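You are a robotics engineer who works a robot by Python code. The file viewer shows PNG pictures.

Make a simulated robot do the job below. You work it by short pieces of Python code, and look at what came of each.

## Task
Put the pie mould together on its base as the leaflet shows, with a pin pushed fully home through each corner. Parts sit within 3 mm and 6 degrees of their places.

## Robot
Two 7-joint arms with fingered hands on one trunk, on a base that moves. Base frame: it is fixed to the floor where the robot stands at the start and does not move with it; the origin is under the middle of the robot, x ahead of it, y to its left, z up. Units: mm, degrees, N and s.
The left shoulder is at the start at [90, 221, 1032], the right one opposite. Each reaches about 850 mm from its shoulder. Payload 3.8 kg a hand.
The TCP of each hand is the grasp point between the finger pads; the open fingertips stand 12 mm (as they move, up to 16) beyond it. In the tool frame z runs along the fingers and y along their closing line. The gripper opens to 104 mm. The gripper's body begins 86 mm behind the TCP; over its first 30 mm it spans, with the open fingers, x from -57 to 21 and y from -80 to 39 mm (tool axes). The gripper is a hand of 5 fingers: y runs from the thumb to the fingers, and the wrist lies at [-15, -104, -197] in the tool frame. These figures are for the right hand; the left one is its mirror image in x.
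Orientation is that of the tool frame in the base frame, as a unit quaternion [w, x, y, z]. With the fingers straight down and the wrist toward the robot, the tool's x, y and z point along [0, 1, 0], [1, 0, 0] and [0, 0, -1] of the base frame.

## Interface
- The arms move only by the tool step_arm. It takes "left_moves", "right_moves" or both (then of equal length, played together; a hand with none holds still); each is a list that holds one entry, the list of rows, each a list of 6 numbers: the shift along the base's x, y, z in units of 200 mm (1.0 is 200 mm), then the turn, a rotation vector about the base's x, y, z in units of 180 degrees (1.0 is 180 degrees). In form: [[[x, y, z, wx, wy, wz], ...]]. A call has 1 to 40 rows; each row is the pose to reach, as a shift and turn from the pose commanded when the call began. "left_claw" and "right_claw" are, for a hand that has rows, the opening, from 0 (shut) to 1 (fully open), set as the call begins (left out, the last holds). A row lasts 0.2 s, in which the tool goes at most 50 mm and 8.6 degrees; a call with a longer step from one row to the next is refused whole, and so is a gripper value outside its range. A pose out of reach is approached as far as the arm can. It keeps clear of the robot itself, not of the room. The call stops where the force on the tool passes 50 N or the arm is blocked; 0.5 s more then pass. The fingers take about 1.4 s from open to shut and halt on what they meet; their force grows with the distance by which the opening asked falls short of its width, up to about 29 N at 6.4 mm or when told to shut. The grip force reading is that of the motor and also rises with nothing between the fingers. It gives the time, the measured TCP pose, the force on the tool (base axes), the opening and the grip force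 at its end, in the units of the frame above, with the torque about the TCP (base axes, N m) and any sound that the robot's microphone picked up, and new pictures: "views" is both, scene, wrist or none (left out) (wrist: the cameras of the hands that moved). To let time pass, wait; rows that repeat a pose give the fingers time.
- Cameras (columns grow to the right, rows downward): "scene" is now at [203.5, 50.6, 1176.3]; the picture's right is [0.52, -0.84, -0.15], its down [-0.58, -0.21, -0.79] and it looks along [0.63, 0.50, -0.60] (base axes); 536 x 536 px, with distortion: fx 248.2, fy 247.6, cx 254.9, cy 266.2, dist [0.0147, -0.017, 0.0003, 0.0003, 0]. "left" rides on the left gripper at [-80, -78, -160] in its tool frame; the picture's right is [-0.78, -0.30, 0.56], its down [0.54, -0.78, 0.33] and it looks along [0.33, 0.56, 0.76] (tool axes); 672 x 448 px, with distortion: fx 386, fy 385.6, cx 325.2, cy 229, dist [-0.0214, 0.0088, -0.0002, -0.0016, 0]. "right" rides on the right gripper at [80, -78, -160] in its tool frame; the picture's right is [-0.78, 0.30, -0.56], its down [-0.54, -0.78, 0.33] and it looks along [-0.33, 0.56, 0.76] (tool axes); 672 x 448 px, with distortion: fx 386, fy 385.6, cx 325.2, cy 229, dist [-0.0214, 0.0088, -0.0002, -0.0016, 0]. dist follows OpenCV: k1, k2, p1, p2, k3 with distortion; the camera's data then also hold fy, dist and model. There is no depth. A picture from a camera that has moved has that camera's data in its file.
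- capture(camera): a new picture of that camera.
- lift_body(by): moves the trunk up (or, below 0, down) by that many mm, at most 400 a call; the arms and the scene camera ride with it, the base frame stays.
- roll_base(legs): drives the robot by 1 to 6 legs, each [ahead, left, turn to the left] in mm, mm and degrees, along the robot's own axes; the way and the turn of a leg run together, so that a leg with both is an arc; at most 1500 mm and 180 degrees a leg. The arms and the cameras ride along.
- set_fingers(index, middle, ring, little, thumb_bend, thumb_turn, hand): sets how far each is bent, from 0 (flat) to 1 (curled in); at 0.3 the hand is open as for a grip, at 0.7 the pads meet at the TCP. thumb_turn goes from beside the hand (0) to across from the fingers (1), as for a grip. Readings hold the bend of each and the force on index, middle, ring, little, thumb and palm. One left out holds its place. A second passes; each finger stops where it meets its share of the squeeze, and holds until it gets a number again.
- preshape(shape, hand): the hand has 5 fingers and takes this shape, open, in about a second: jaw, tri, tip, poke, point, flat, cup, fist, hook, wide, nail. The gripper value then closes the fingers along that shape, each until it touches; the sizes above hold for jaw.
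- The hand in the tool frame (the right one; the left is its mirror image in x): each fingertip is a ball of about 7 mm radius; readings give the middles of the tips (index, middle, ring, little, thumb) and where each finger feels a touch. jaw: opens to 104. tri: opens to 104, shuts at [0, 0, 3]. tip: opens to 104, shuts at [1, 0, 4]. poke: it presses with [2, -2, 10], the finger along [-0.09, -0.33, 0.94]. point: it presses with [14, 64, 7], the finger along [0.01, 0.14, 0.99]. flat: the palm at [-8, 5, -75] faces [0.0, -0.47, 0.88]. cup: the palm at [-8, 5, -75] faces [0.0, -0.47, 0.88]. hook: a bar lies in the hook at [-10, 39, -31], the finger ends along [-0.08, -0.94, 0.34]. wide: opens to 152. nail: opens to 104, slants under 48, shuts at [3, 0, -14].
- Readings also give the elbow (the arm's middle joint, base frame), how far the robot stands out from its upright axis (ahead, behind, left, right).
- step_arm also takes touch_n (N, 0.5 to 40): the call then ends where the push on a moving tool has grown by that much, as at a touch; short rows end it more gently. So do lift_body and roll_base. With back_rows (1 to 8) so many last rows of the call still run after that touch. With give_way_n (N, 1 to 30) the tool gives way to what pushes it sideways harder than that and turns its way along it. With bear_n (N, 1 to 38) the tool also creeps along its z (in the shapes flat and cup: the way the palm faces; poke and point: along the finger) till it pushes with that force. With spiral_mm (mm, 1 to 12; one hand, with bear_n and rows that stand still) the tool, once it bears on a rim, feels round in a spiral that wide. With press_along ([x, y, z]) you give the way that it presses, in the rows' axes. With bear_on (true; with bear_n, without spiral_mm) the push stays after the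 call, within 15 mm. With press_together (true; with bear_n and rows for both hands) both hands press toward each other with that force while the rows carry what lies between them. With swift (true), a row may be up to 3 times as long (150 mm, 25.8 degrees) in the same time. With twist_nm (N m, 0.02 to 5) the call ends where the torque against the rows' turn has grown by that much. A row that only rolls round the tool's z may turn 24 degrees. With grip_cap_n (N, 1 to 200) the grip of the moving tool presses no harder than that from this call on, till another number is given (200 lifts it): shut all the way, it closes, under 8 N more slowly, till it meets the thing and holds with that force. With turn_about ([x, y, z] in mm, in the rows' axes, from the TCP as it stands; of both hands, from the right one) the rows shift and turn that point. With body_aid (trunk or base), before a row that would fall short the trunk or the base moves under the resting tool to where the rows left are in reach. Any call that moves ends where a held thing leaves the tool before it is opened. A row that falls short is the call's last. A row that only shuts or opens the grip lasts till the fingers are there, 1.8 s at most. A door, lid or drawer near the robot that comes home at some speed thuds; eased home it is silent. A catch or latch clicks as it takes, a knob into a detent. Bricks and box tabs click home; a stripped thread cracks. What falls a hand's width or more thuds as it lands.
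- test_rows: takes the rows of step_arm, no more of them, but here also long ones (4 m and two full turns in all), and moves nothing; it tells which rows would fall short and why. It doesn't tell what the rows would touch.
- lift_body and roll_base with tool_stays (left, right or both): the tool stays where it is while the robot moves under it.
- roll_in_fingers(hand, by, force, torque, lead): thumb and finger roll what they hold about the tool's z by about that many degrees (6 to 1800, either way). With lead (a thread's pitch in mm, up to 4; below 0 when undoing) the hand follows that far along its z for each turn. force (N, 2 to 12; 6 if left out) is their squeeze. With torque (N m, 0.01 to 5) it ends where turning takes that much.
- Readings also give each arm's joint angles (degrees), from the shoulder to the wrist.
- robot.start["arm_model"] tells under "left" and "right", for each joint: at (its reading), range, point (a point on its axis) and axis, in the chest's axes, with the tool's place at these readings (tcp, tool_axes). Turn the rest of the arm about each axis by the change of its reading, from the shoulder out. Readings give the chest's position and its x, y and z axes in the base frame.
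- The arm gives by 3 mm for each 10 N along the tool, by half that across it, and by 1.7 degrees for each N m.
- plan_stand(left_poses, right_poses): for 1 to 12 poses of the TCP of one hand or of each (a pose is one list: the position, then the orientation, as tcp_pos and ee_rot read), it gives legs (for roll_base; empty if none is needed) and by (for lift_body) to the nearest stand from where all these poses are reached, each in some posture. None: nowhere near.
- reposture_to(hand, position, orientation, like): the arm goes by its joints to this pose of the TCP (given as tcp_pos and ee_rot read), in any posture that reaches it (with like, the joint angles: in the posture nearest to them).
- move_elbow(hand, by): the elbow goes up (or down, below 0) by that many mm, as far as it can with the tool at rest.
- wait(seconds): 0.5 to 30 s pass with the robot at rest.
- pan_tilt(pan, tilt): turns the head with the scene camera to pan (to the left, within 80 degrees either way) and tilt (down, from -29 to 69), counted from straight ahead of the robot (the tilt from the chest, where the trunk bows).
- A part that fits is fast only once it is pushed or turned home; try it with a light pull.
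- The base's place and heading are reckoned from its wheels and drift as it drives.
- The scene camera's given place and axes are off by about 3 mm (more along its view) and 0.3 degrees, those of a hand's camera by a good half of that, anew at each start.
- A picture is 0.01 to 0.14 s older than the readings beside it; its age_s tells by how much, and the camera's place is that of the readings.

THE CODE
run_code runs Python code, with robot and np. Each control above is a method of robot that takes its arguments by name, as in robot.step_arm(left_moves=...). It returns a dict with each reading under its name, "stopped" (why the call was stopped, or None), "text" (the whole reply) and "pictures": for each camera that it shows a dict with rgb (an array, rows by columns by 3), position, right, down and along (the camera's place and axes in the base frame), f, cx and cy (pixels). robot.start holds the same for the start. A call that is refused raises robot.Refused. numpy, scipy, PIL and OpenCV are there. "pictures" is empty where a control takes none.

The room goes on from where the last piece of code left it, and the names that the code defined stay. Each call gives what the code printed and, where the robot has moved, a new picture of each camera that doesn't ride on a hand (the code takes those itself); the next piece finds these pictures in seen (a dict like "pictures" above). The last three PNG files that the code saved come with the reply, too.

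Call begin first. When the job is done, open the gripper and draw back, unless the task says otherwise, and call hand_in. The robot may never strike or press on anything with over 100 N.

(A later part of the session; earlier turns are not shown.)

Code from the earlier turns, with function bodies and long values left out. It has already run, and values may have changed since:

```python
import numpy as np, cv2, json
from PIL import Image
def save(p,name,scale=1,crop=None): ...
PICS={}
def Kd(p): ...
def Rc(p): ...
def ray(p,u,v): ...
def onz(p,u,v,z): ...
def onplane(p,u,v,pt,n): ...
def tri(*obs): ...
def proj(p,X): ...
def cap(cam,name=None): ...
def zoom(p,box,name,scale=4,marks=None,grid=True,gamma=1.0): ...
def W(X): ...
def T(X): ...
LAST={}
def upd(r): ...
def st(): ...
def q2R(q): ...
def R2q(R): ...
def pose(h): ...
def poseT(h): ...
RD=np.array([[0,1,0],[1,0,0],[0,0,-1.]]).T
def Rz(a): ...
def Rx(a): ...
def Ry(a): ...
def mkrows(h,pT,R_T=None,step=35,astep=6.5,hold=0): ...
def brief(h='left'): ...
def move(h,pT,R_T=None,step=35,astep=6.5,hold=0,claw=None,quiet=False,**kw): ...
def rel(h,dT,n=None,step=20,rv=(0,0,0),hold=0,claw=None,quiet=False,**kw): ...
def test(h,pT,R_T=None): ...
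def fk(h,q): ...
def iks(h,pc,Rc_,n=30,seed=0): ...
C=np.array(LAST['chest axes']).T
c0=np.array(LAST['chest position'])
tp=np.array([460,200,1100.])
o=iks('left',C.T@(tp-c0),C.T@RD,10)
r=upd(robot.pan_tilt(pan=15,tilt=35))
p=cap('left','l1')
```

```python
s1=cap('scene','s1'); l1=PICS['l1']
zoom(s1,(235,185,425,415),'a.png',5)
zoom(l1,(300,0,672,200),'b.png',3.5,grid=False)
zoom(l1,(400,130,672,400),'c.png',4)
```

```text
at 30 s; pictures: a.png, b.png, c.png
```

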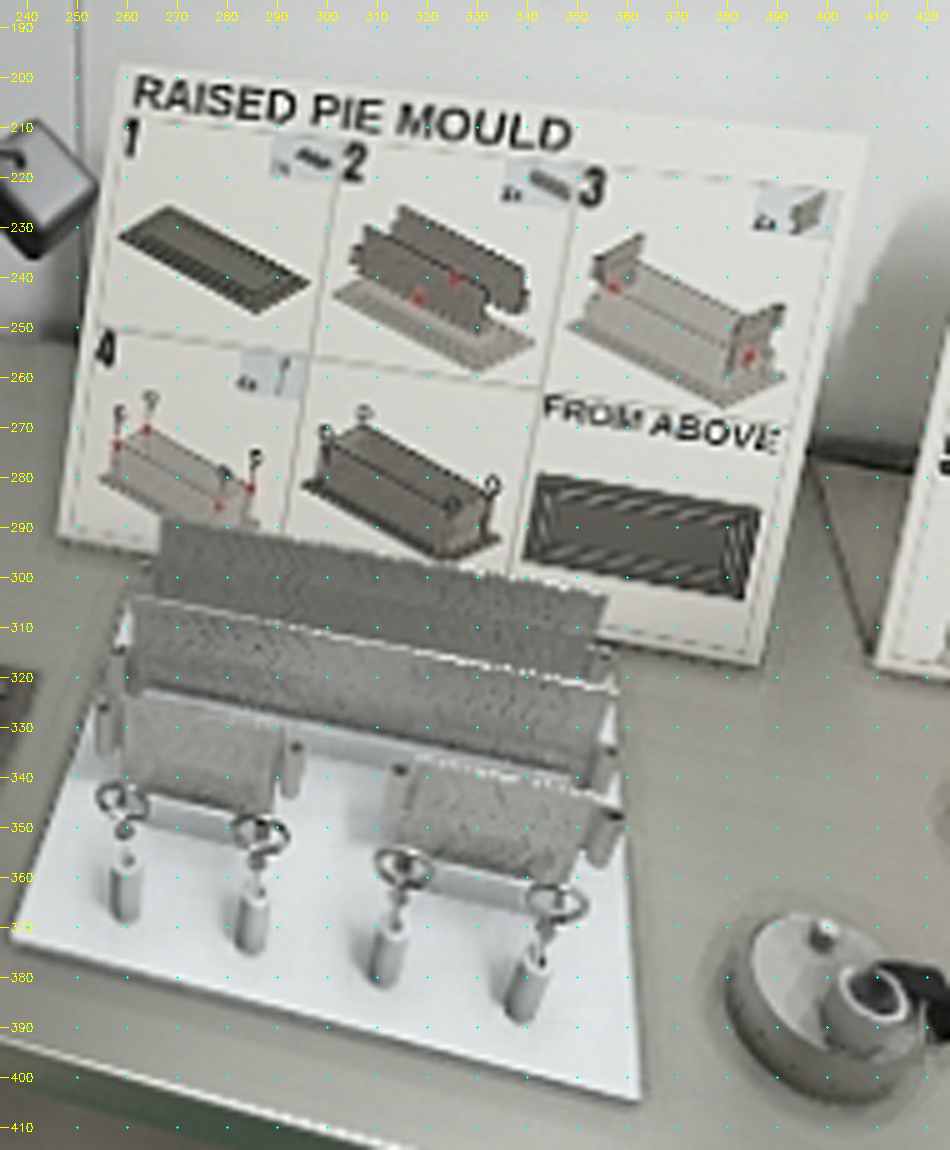

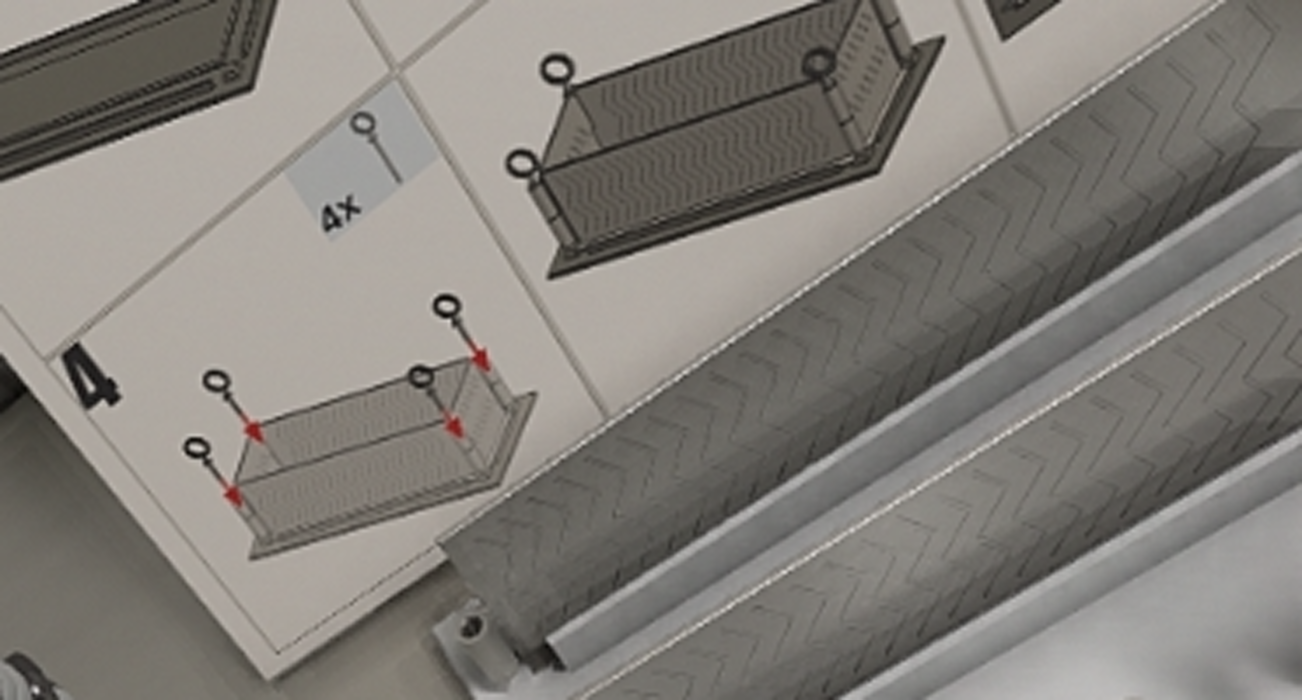

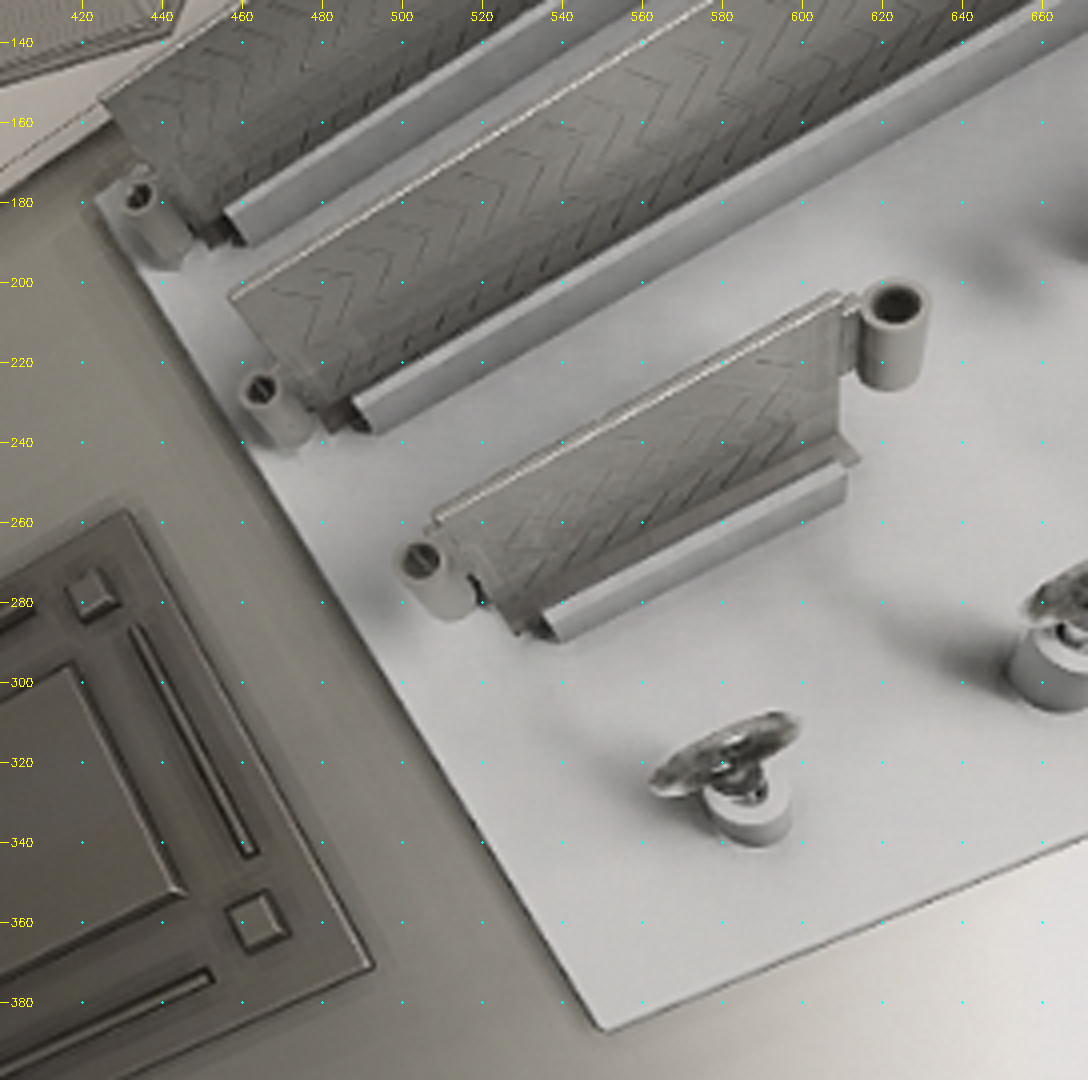

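```python
X1,e=tri((s1,246.3,292.5),(l1,378,194)); print(T(X1),e)
X2,e=tri((s1,296.5,255.8),(l1,413.5,21)); print(T(X2),e)
X3=onz(s1,386.5,317.5,X1[2]); print(T(X3))
nL=np.cross(X3-X1,X2-X1);nL/=np.linalg.norm(nL);print(T(nL)*100)
for uv in [(258.5,197.5),(408,212)]: print(T(onplane(s1,*uv,X1,nL)))
for nm,a,b in [('rackFL',(237,372),(550.5,387)),('baseFR',(227.5,359),(493,371)),('wall2 top L',(261,304),(457.5,204)),('wall1 top L',(267,288.5),(425,155)),('end top L',(259,324),(508,259.5)),('end kn L',(255,326),(505,269.5)),('end kn R',(293.8,334),(623.5,205.5)),('ring',(259,345),(581,318))]:
    X,e=tri((s1,*a),(l1,*b)); print(nm,T(X),e)
CP={'left':np.array([-80,-78,-160.]),'right':np.array([80,-78,-160.])}
pl,Rl=pose('left'); CR={'left':Rl.T@Rc(l1)}; print(Rl.T@(l1['position']-pl),np.round(CR['left']*100))
def campose(h,XT,R_T,uv,dist):
    d=np.array([(uv[0]-325.2)/386,(uv[1]-229)/386,1.]);d/=np.linalg.norm(d)
    return np.array(XT)-R_T@(CR[h]@d*dist+CP[h])
```

```text
[854.5 223.  866.8] [0.5 0.5]
[924.5  81.8 986.5] [2.8 2.8]
[ 855.3 -198.8  866.8]
[-86.4  -0.2  50.3]
[1007.5  221.7 1129.4]
[1007.1 -199.2 1127.4]
rackFL [588.6 166.7 861.1] [0.4 0.4]
baseFR [619.1 203.5 854.4] [0.5 0.5]
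wall2 top L [739.4 145.9 947.5] [0.1 0.1]
wall1 top L [807.5 145.8 942.4] [0.7 0.7]
end top L [676.8 136.2 942.4] [0.7 0.7]
end kn L [671.3 143.5 939.4] [0.6 0.6]
end kn R [672.6  49.9 937.2] [0.7 0.7]
ring [615.2 119.2 948.2] [0.4 0.4]
[ -80.1  -77.8 -161.5] [[-78.  54.  33.]
 [-30. -78.  56.]
 [ 56.  33.  76.]]
at 30 s; pictures: none, as the robot has not moved
```

```python
LP=np.array([855,0,867.]);LN=np.array([-.864,0,.503])
def tipsT(p,R,h='left'):
    return np.array(LAST[h+'_fingertips'])@R.T+p
def rect_leaf(p,v0,v1,s0_,s1_,res=4):
    vs=np.arange(v0,v1,-1/res); ss=np.arange(s0_,s1_,-1/res)
    V,S=np.meshgrid(vs,ss); up=np.array([.503,0,.864])
    X=LP+V[...,None]*np.array([0,1,0])+S[...,None]*up
    uv=proj(p,W(X.reshape(-1,3))).reshape(*V.shape,2).astype(np.float32)
    return cv2.remap(p['rgb'],uv[...,0],uv[...,1],cv2.INTER_CUBIC)
R=Rz(-10)@Ry(-20)@RD
for X in [(961,10,1050),(961,-130,1050),(889,-130,925),(889,10,925)]:
    p=campose('left',X,R,(440,130),270); tp=tipsT(p,R); print(p,((tp-LP)@LN).min(),tp[:,2].min()); print(test('left',p,R))
```

```text
[ 876.4  115.1 1068.1] 40.589114483968046 1045.942272795097
every row is in reach
left fingertips at the last pose, as now bent (base frame): [[859.0, 370.0, 1085.0], [858.0, 387.0, 1085.0], [856.0, 404.0, 1089.0], [845.0, 417.0, 1106.0], [749.0, 362.0, 1046.0]]
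[ 876.4  -24.9 1068.1] 40.589114483968046 1045.942272795097
every row is in reach
left fingertips at the last pose, as now bent (base frame): [[900.0, 236.0, 1085.0], [900.0, 253.0, 1085.0], [897.0, 270.0, 1089.0], [886.0, 284.0, 1106.0], [790.0, 228.0, 1046.0]]
[804.4 -24.9 943.1] 39.922114483967995 920.942272795097
every row is in reach
left fingertips at the last pose, as now bent (base frame): [[832.0, 215.0, 960.0], [831.0, 232.0, 960.0], [828.0, 249.0, 964.0], [817.0, 262.0, 981.0], [722.0, 207.0, 921.0]]
[804.4 115.1 943.1] 39.922114483967995 920.942272795097
every row is in reach
left fingertips at the last pose, as now bent (base frame): [[790.0, 348.0, 960.0], [789.0, 365.0, 960.0], [787.0, 382.0, 964.0], [776.0, 396.0, 981.0], [680.0, 341.0, 921.0]]
at 30 s; pictures: scene
```

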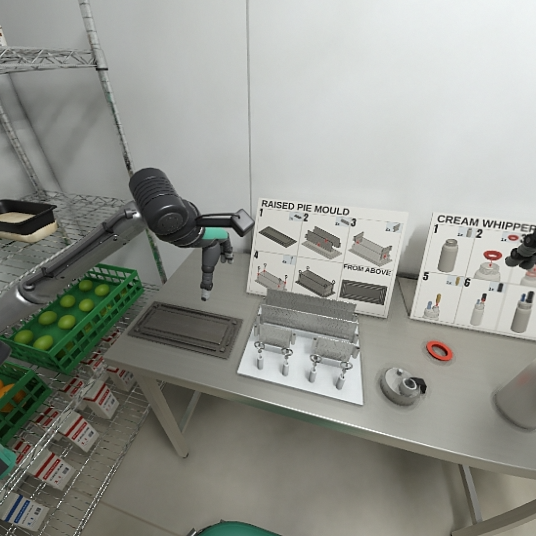

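```python
r=move('left',(860,115,1075),R); a=cap('left','leafA')
Image.fromarray(rect_leaf(a,90,-60,290,0,3.5)).save('a.png')
r=move('left',(860,-25,1075),R); b=cap('left','leafB')
Image.fromarray(rect_leaf(b,-50,-200,290,0,3.5)).save('b.png')
save(a,'c.png',1.5)
```

```text
left pT [ 860.1  114.2 1076.1] ypr [-10.  -20.1   0.1] F [0.3 0.6 0. ] M [18. 26. 10.] w 103.8 gf 0.1 elbowT [ 440.9  340.1 1125.9] q [56.1, 24.9, -44.9, 84.5, 24.4, -60.2, 32.0] stopped: None
left pT [ 860.1  -23.3 1074.2] ypr [-10.  -20.2   0.1] F [-0.4  0.1 -0.3] M [ -9. -29. -40.] w 103.8 gf 0.0 elbowT [ 466.   242.3 1141.7] q [61.7, 5.8, -51.7, 71.6, 12.5, -62.7, 41.3] stopped: None
at 33 s; pictures: scene, a.png, b.png, c.png
```

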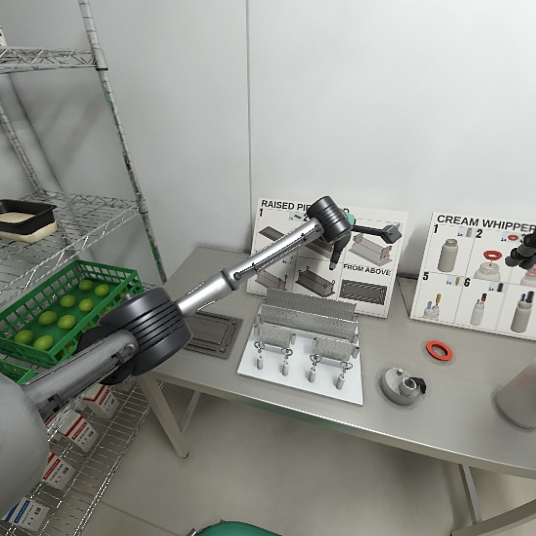

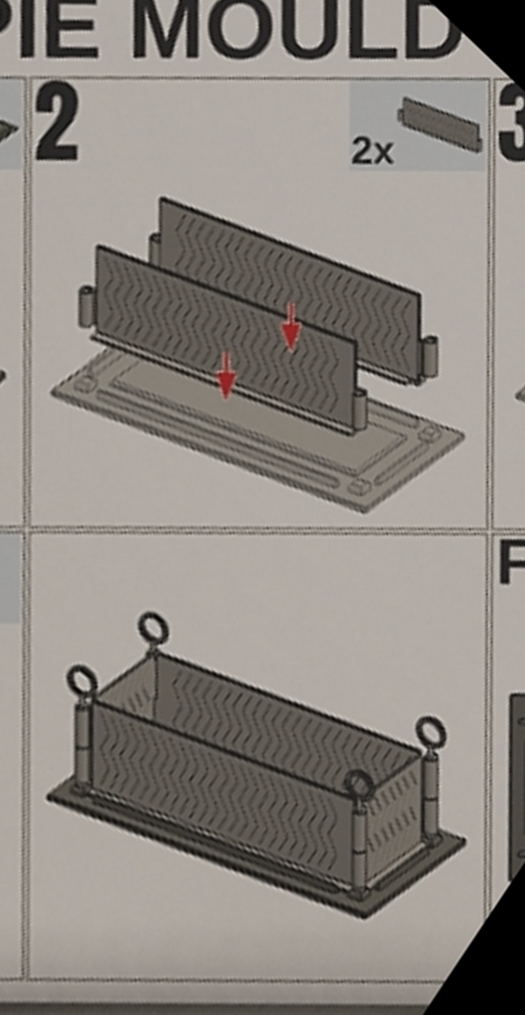

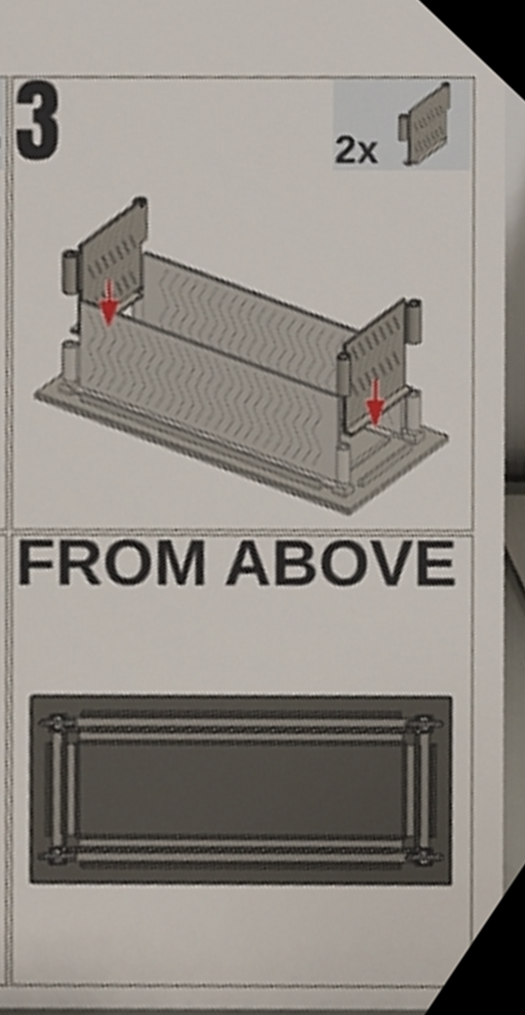

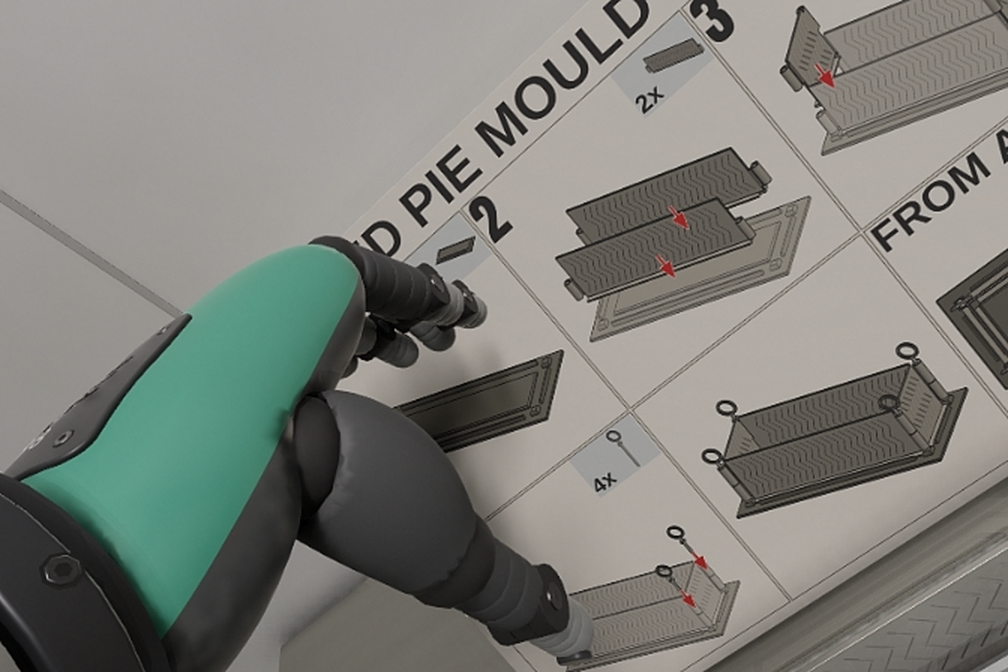

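```python
def g(im,gm=0.7): return (255*(np.clip(im/170.,0,1))**gm).astype(np.uint8)
Image.fromarray(g(rect_leaf(b,-55,-185,100,30,9))).save('a.png')
Image.fromarray(g(rect_leaf(a,80,-50,120,20,9))).save('b.png')
Image.fromarray(g(rect_leaf(b,-55,-185,240,135,9),1)).save('c.png')
```

```text
at 33 s; pictures: a.png, b.png, c.png
```

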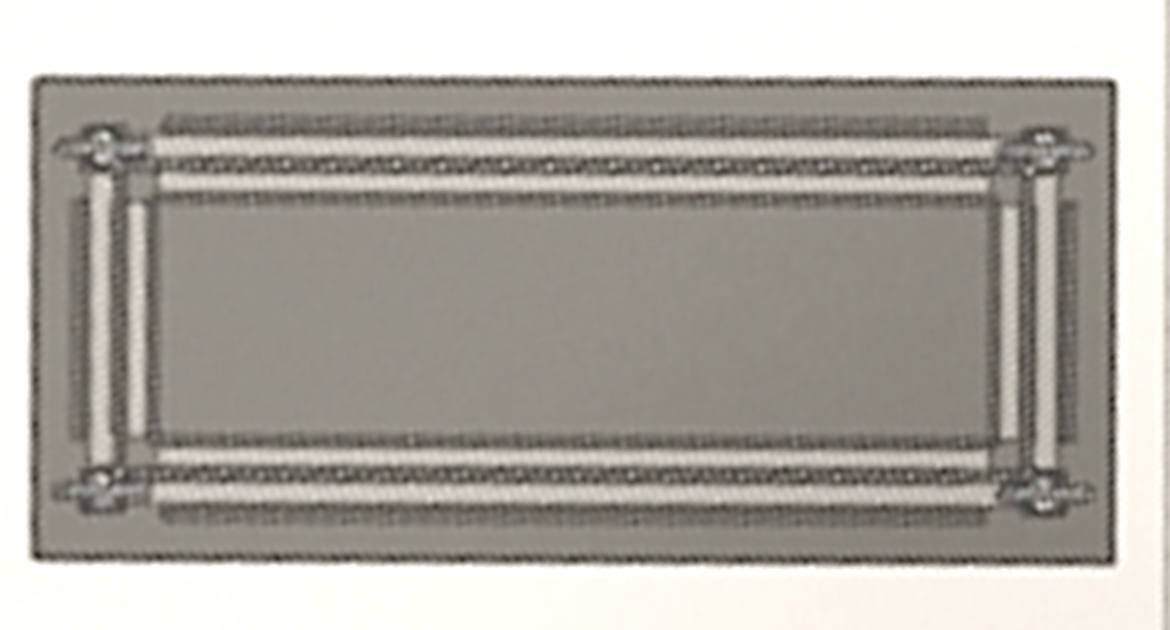

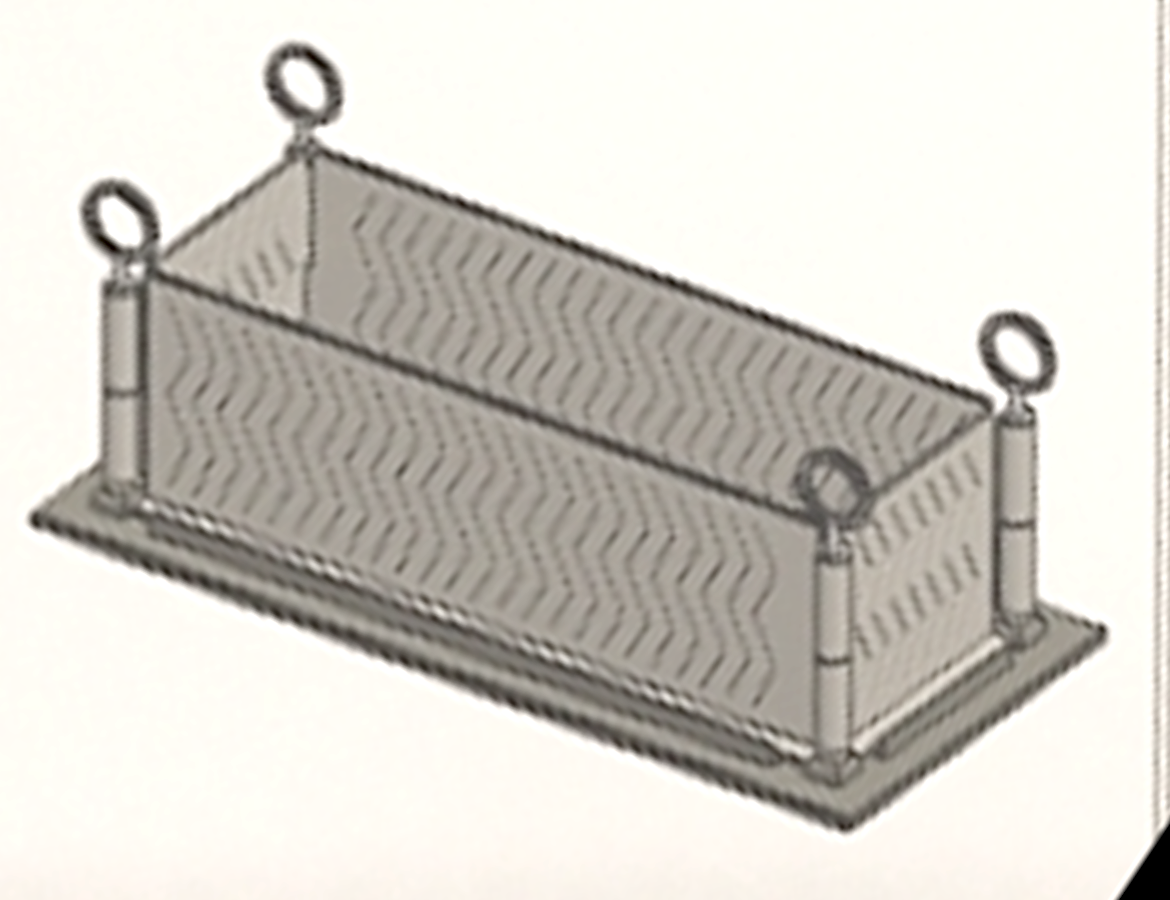

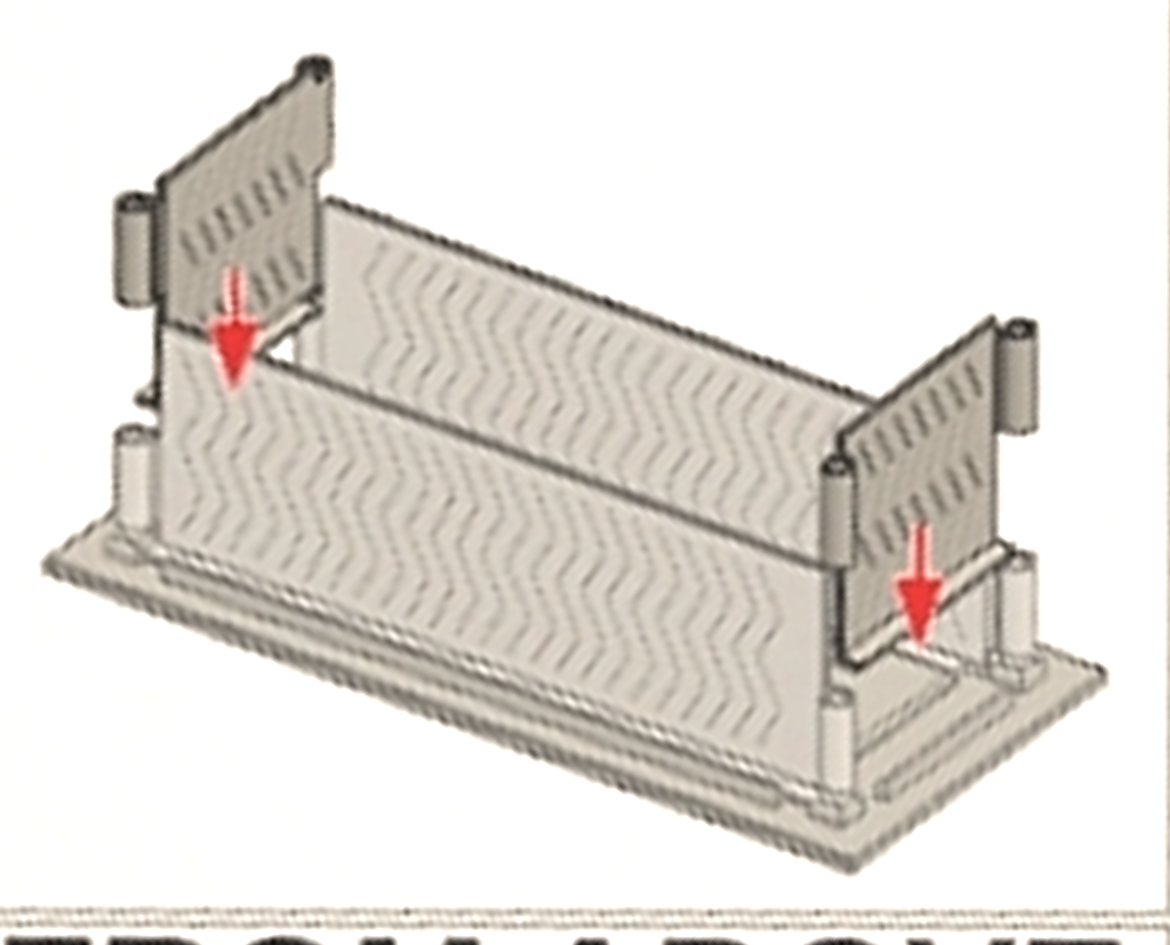

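```python
r=move('left',(760,-25,1075),RD,quiet=True)
views=[]
for i,pt in enumerate([(760,-50,1020),(760,60,1020),(760,190,1020)]):
    r=move('left',pt,RD); st(); views.append(cap('left','rk%d'%i)); save(views[-1],'abc'[i]+'.png',1.8)
```

```text
left pT [ 760.4  -53.2 1018.8] ypr [0.2 0.2 0.3] F [ 0.2  1.  -0.4] M [18. 26.  0.] w 103.8 gf 0.0 elbowT [ 459.   211.2 1124.7] q [58.3, -0.3, -53.3, 75.1, 15.3, -87.7, 51.0] stopped: None
left pT [ 759.9   61.2 1021. ] ypr [ 0.2  0.1 -0.2] F [ 0.2  0.2 -0.4] M [-4. 22.  0.] w 103.8 gf 0.1 elbowT [ 440.6  298.7 1104.6] q [52.5, 17.0, -47.2, 91.2, 21.5, -88.2, 45.3] stopped: None
left pT [ 760.4  190.1 1019.2] ypr [-0.2  0.  -0.2] F [-0.   0.5  0.4] M [ 9. 29. 20.] w 103.8 gf 0.1 elbowT [ 399.9  382.2 1108.9] q [46.3, 34.1, -38.1, 98.2, 31.7, -82.7, 35.9] stopped: None
at 40 s; pictures: scene, a.png, b.png, c.png
```

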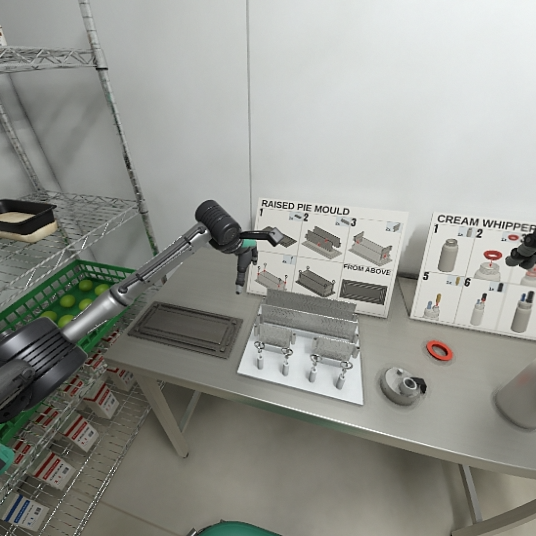

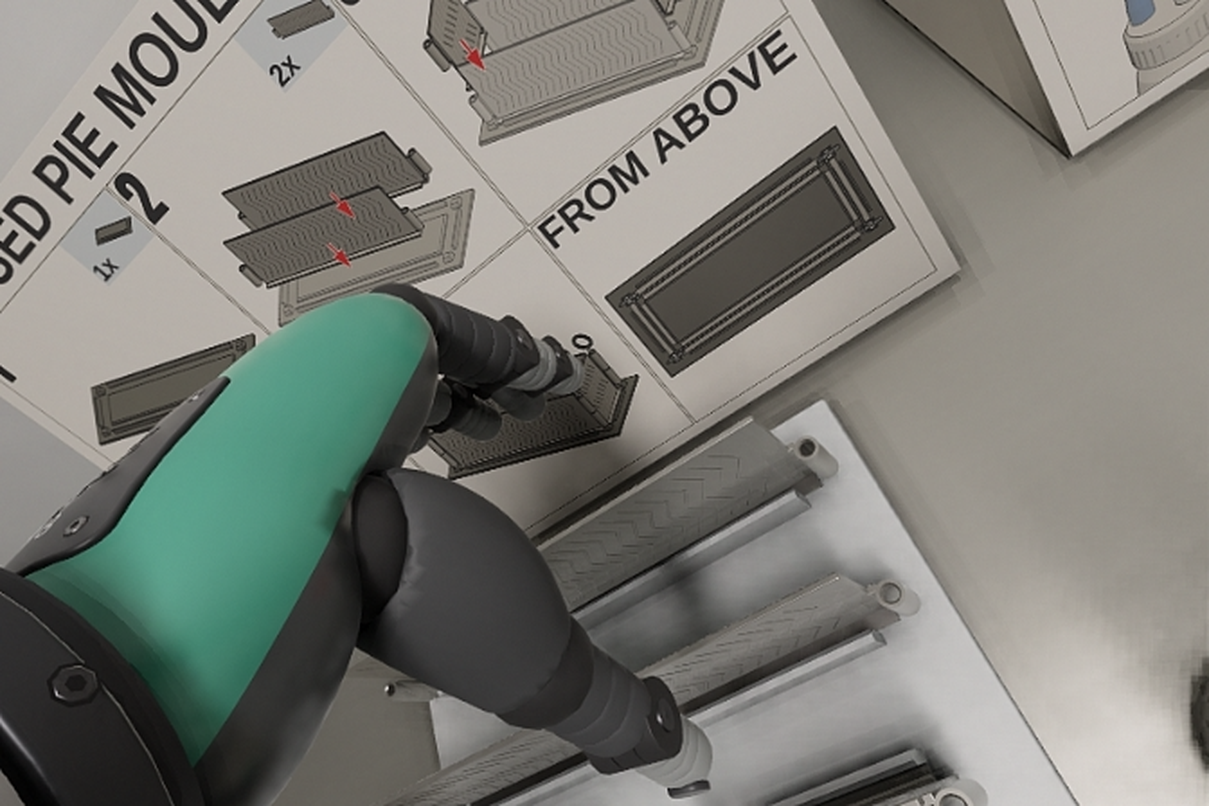

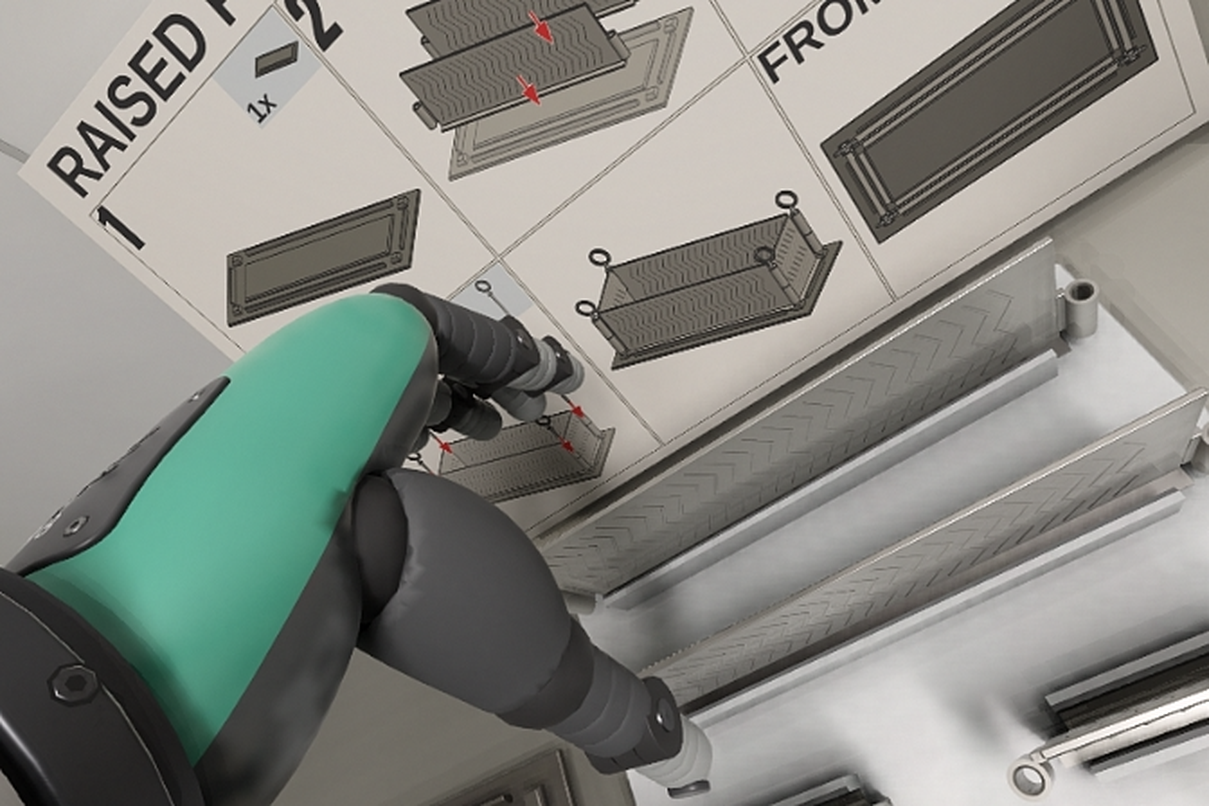

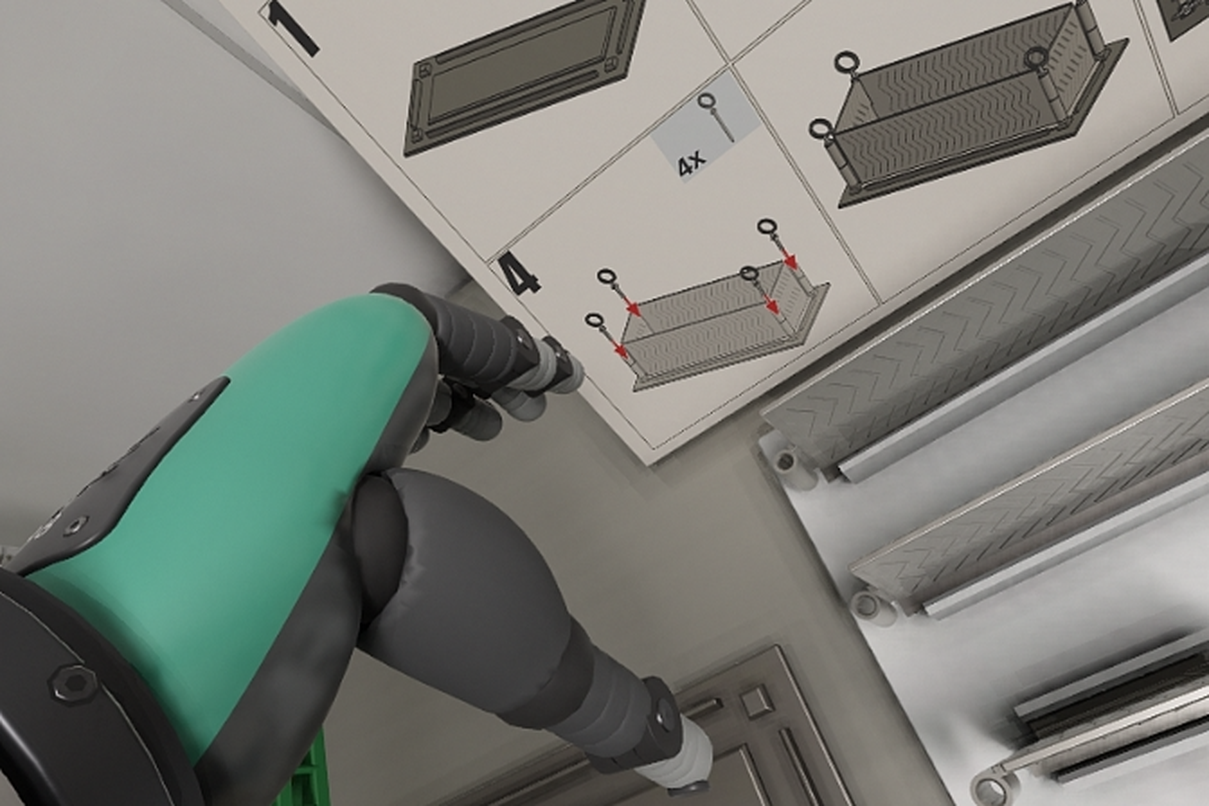

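```python
for i,pt in enumerate([(680,170,1020),(680,60,1020),(680,-40,1020),(600,-20,1020),(600,110,1020)]):
    r=move('left',pt,RD); st(); cap('left','rk%d'%(i+3))
save(PICS['rk3'],'a.png',1.8);save(PICS['rk5'],'b.png',1.8);save(PICS['rk6'],'c.png',1.8)
```

```text
left pT [ 680.4  170.  1020.5] ypr [-0.1 -0.6 -0. ] F [ 0.1 -0.4 -0.5] M [22.  4. 10.] w 103.9 gf 0.1 elbowT [ 366.8  405.9 1096.7] q [38.3, 40.1, -38.3, 117.7, 29.5, -89.1, 45.7] stopped: None
left pT [ 678.    58.9 1019.8] ypr [-0.1  0.2  0.1] F [-0.4  0.   0. ] M [ -4.  22. -30.] w 103.9 gf 0.0 elbowT [ 412.8  327.4 1083.4] q [45.3, 22.6, -48.6, 110.4, 19.8, -96.9, 51.9] stopped: None
left pT [ 681.3  -39.3 1020.8] ypr [-0.   0.1  0.2] F [ 0.2 -0.3  0.2] M [  7. -13.  20.] w 103.9 gf 0.0 elbowT [ 447.3  255.4 1103.7] q [53.8, 8.8, -58.7, 97.6, 17.5, -97.8, 59.7] stopped: None
left pT [ 598.   -19.2 1019.3] ypr [ 0.4 -0.2 -0.1] F [-1.3  0.5  0.3] M [ 20. -38.  10.] w 103.9 gf 0.1 elbowT [ 430.4  289.5 1085.5] q [49.4, 16.1, -63.2, 116.7, 17.0, -106.3, 68.4] stopped: None
left pT [ 599.4  109.9 1019.6] ypr [-0.1 -0.3 -0.2] F [-0.6 -0.3  0.8] M [-22.  -4. -10.] w 103.9 gf 0.1 elbowT [ 373.9  410.4 1104.6] q [42.4, 41.4, -52.0, 131.1, 27.2, -97.0, 62.5] stopped: None
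at 48 s; pictures: scene, a.png, b.png, c.png
```

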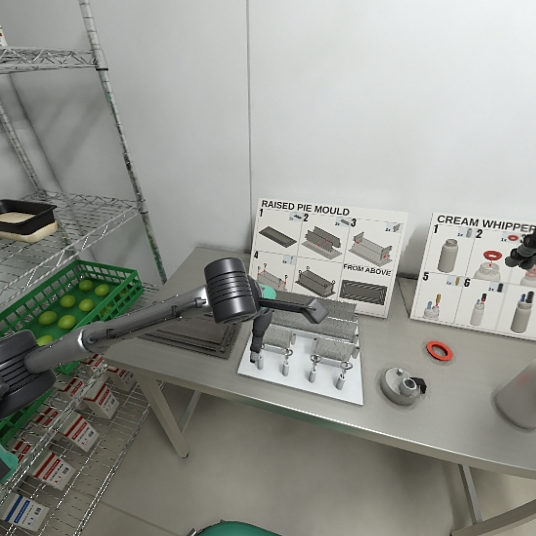

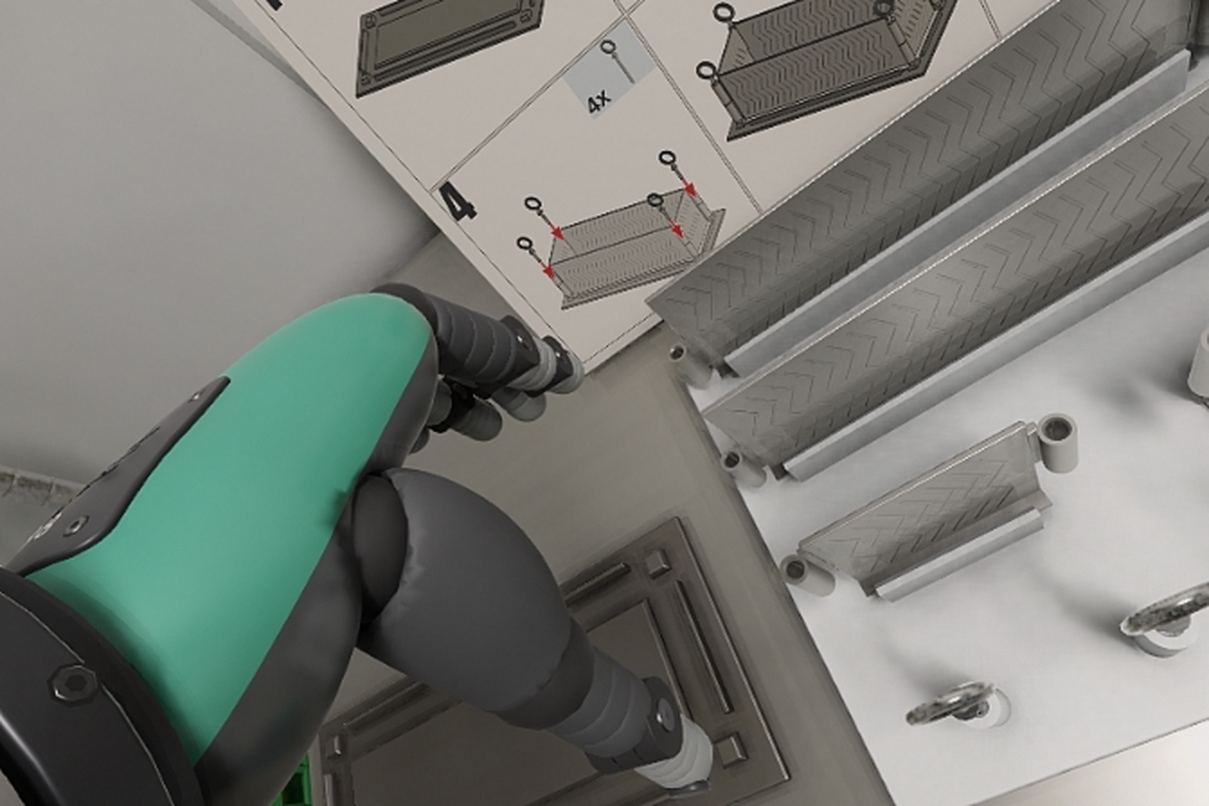

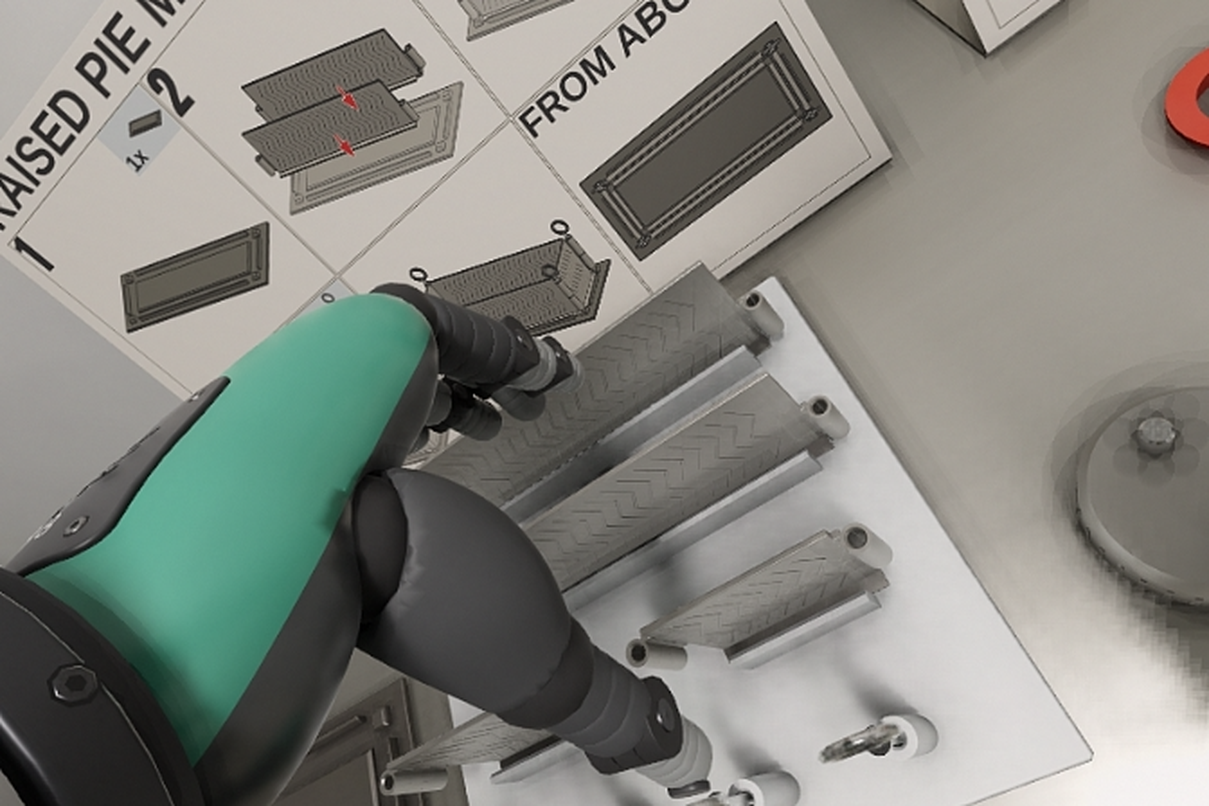

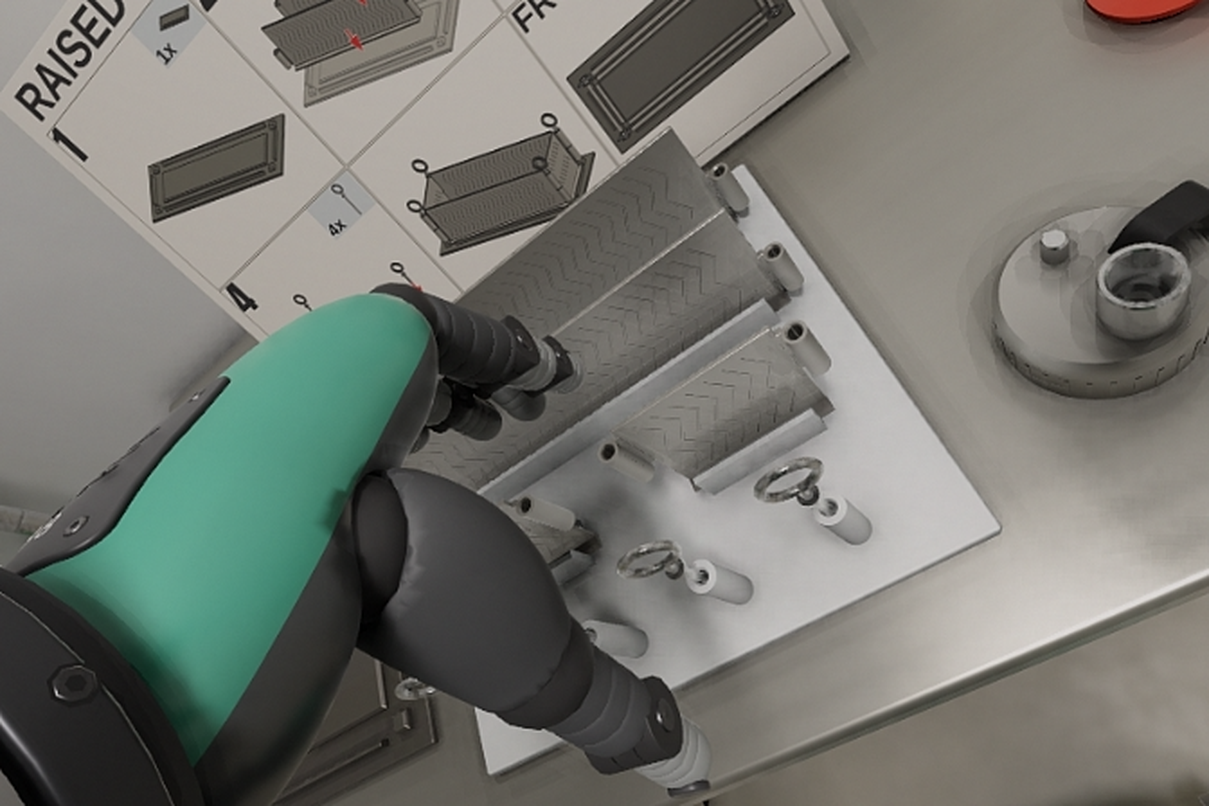

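```python
for i,pt in enumerate([(660,330,1020),(720,320,940),(640,340,940),(650,460,940),(730,460,940)]):
    r=move('left',pt,RD); st(); cap('left','b%d'%i)
save(PICS['b1'],'a.png',1.8);save(PICS['b3'],'b.png',1.8);save(PICS['b4'],'c.png',1.8)
```

```text
left pT [ 660.5  329.4 1021.8] ypr [-0.2  0.  -0.3] F [-0.1  0.6  0.5] M [-13.  -7.  20.] w 103.9 gf 0.0 elbowT [ 273.4  511.8 1201. ] q [29.9, 74.6, -31.5, 118.5, 54.2, -64.2, 39.9] stopped: None
left pT [720.1 319.9 939. ] ypr [-0.2  0.2 -0.1] F [0.9 0.5 0.3] M [ -1.  32. -20.] w 103.9 gf 0.3 elbowT [ 314.8  473.6 1140.7] q [34.1, 58.3, -40.3, 100.7, 43.6, -59.6, 34.5] stopped: None
left pT [639.8 339.3 940.9] ypr [-0.  -0.2 -0.1] F [ 0.1 -1.   0.5] M [-51.   5. -30.] w 103.9 gf 0.1 elbowT [ 257.   516.2 1202.9] q [19.6, 77.3, -36.0, 117.4, 44.7, -51.1, 46.0] stopped: None
left pT [650. 461. 939.] ypr [0.2 0.1 0.2] F [-0.7  0.9  0.7] M [-13.  -7. -30.] w 103.9 gf 0.1 elbowT [ 242.5  528.3 1248.5] q [17.3, 86.8, -35.5, 102.2, 66.8, -36.2, 24.6] stopped: None
left pT [731.5 460.6 940.4] ypr [0. 0. 0.] F [-0.5  0.1 -0.6] M [  0.   0. -10.] w 103.9 gf 0.0 elbowT [ 302.   490.9 1168.2] q [32.5, 64.9, -34.2, 83.9, 62.4, -50.3, 10.6] stopped: None
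at 57 s; pictures: scene, a.png, b.png, c.png
```

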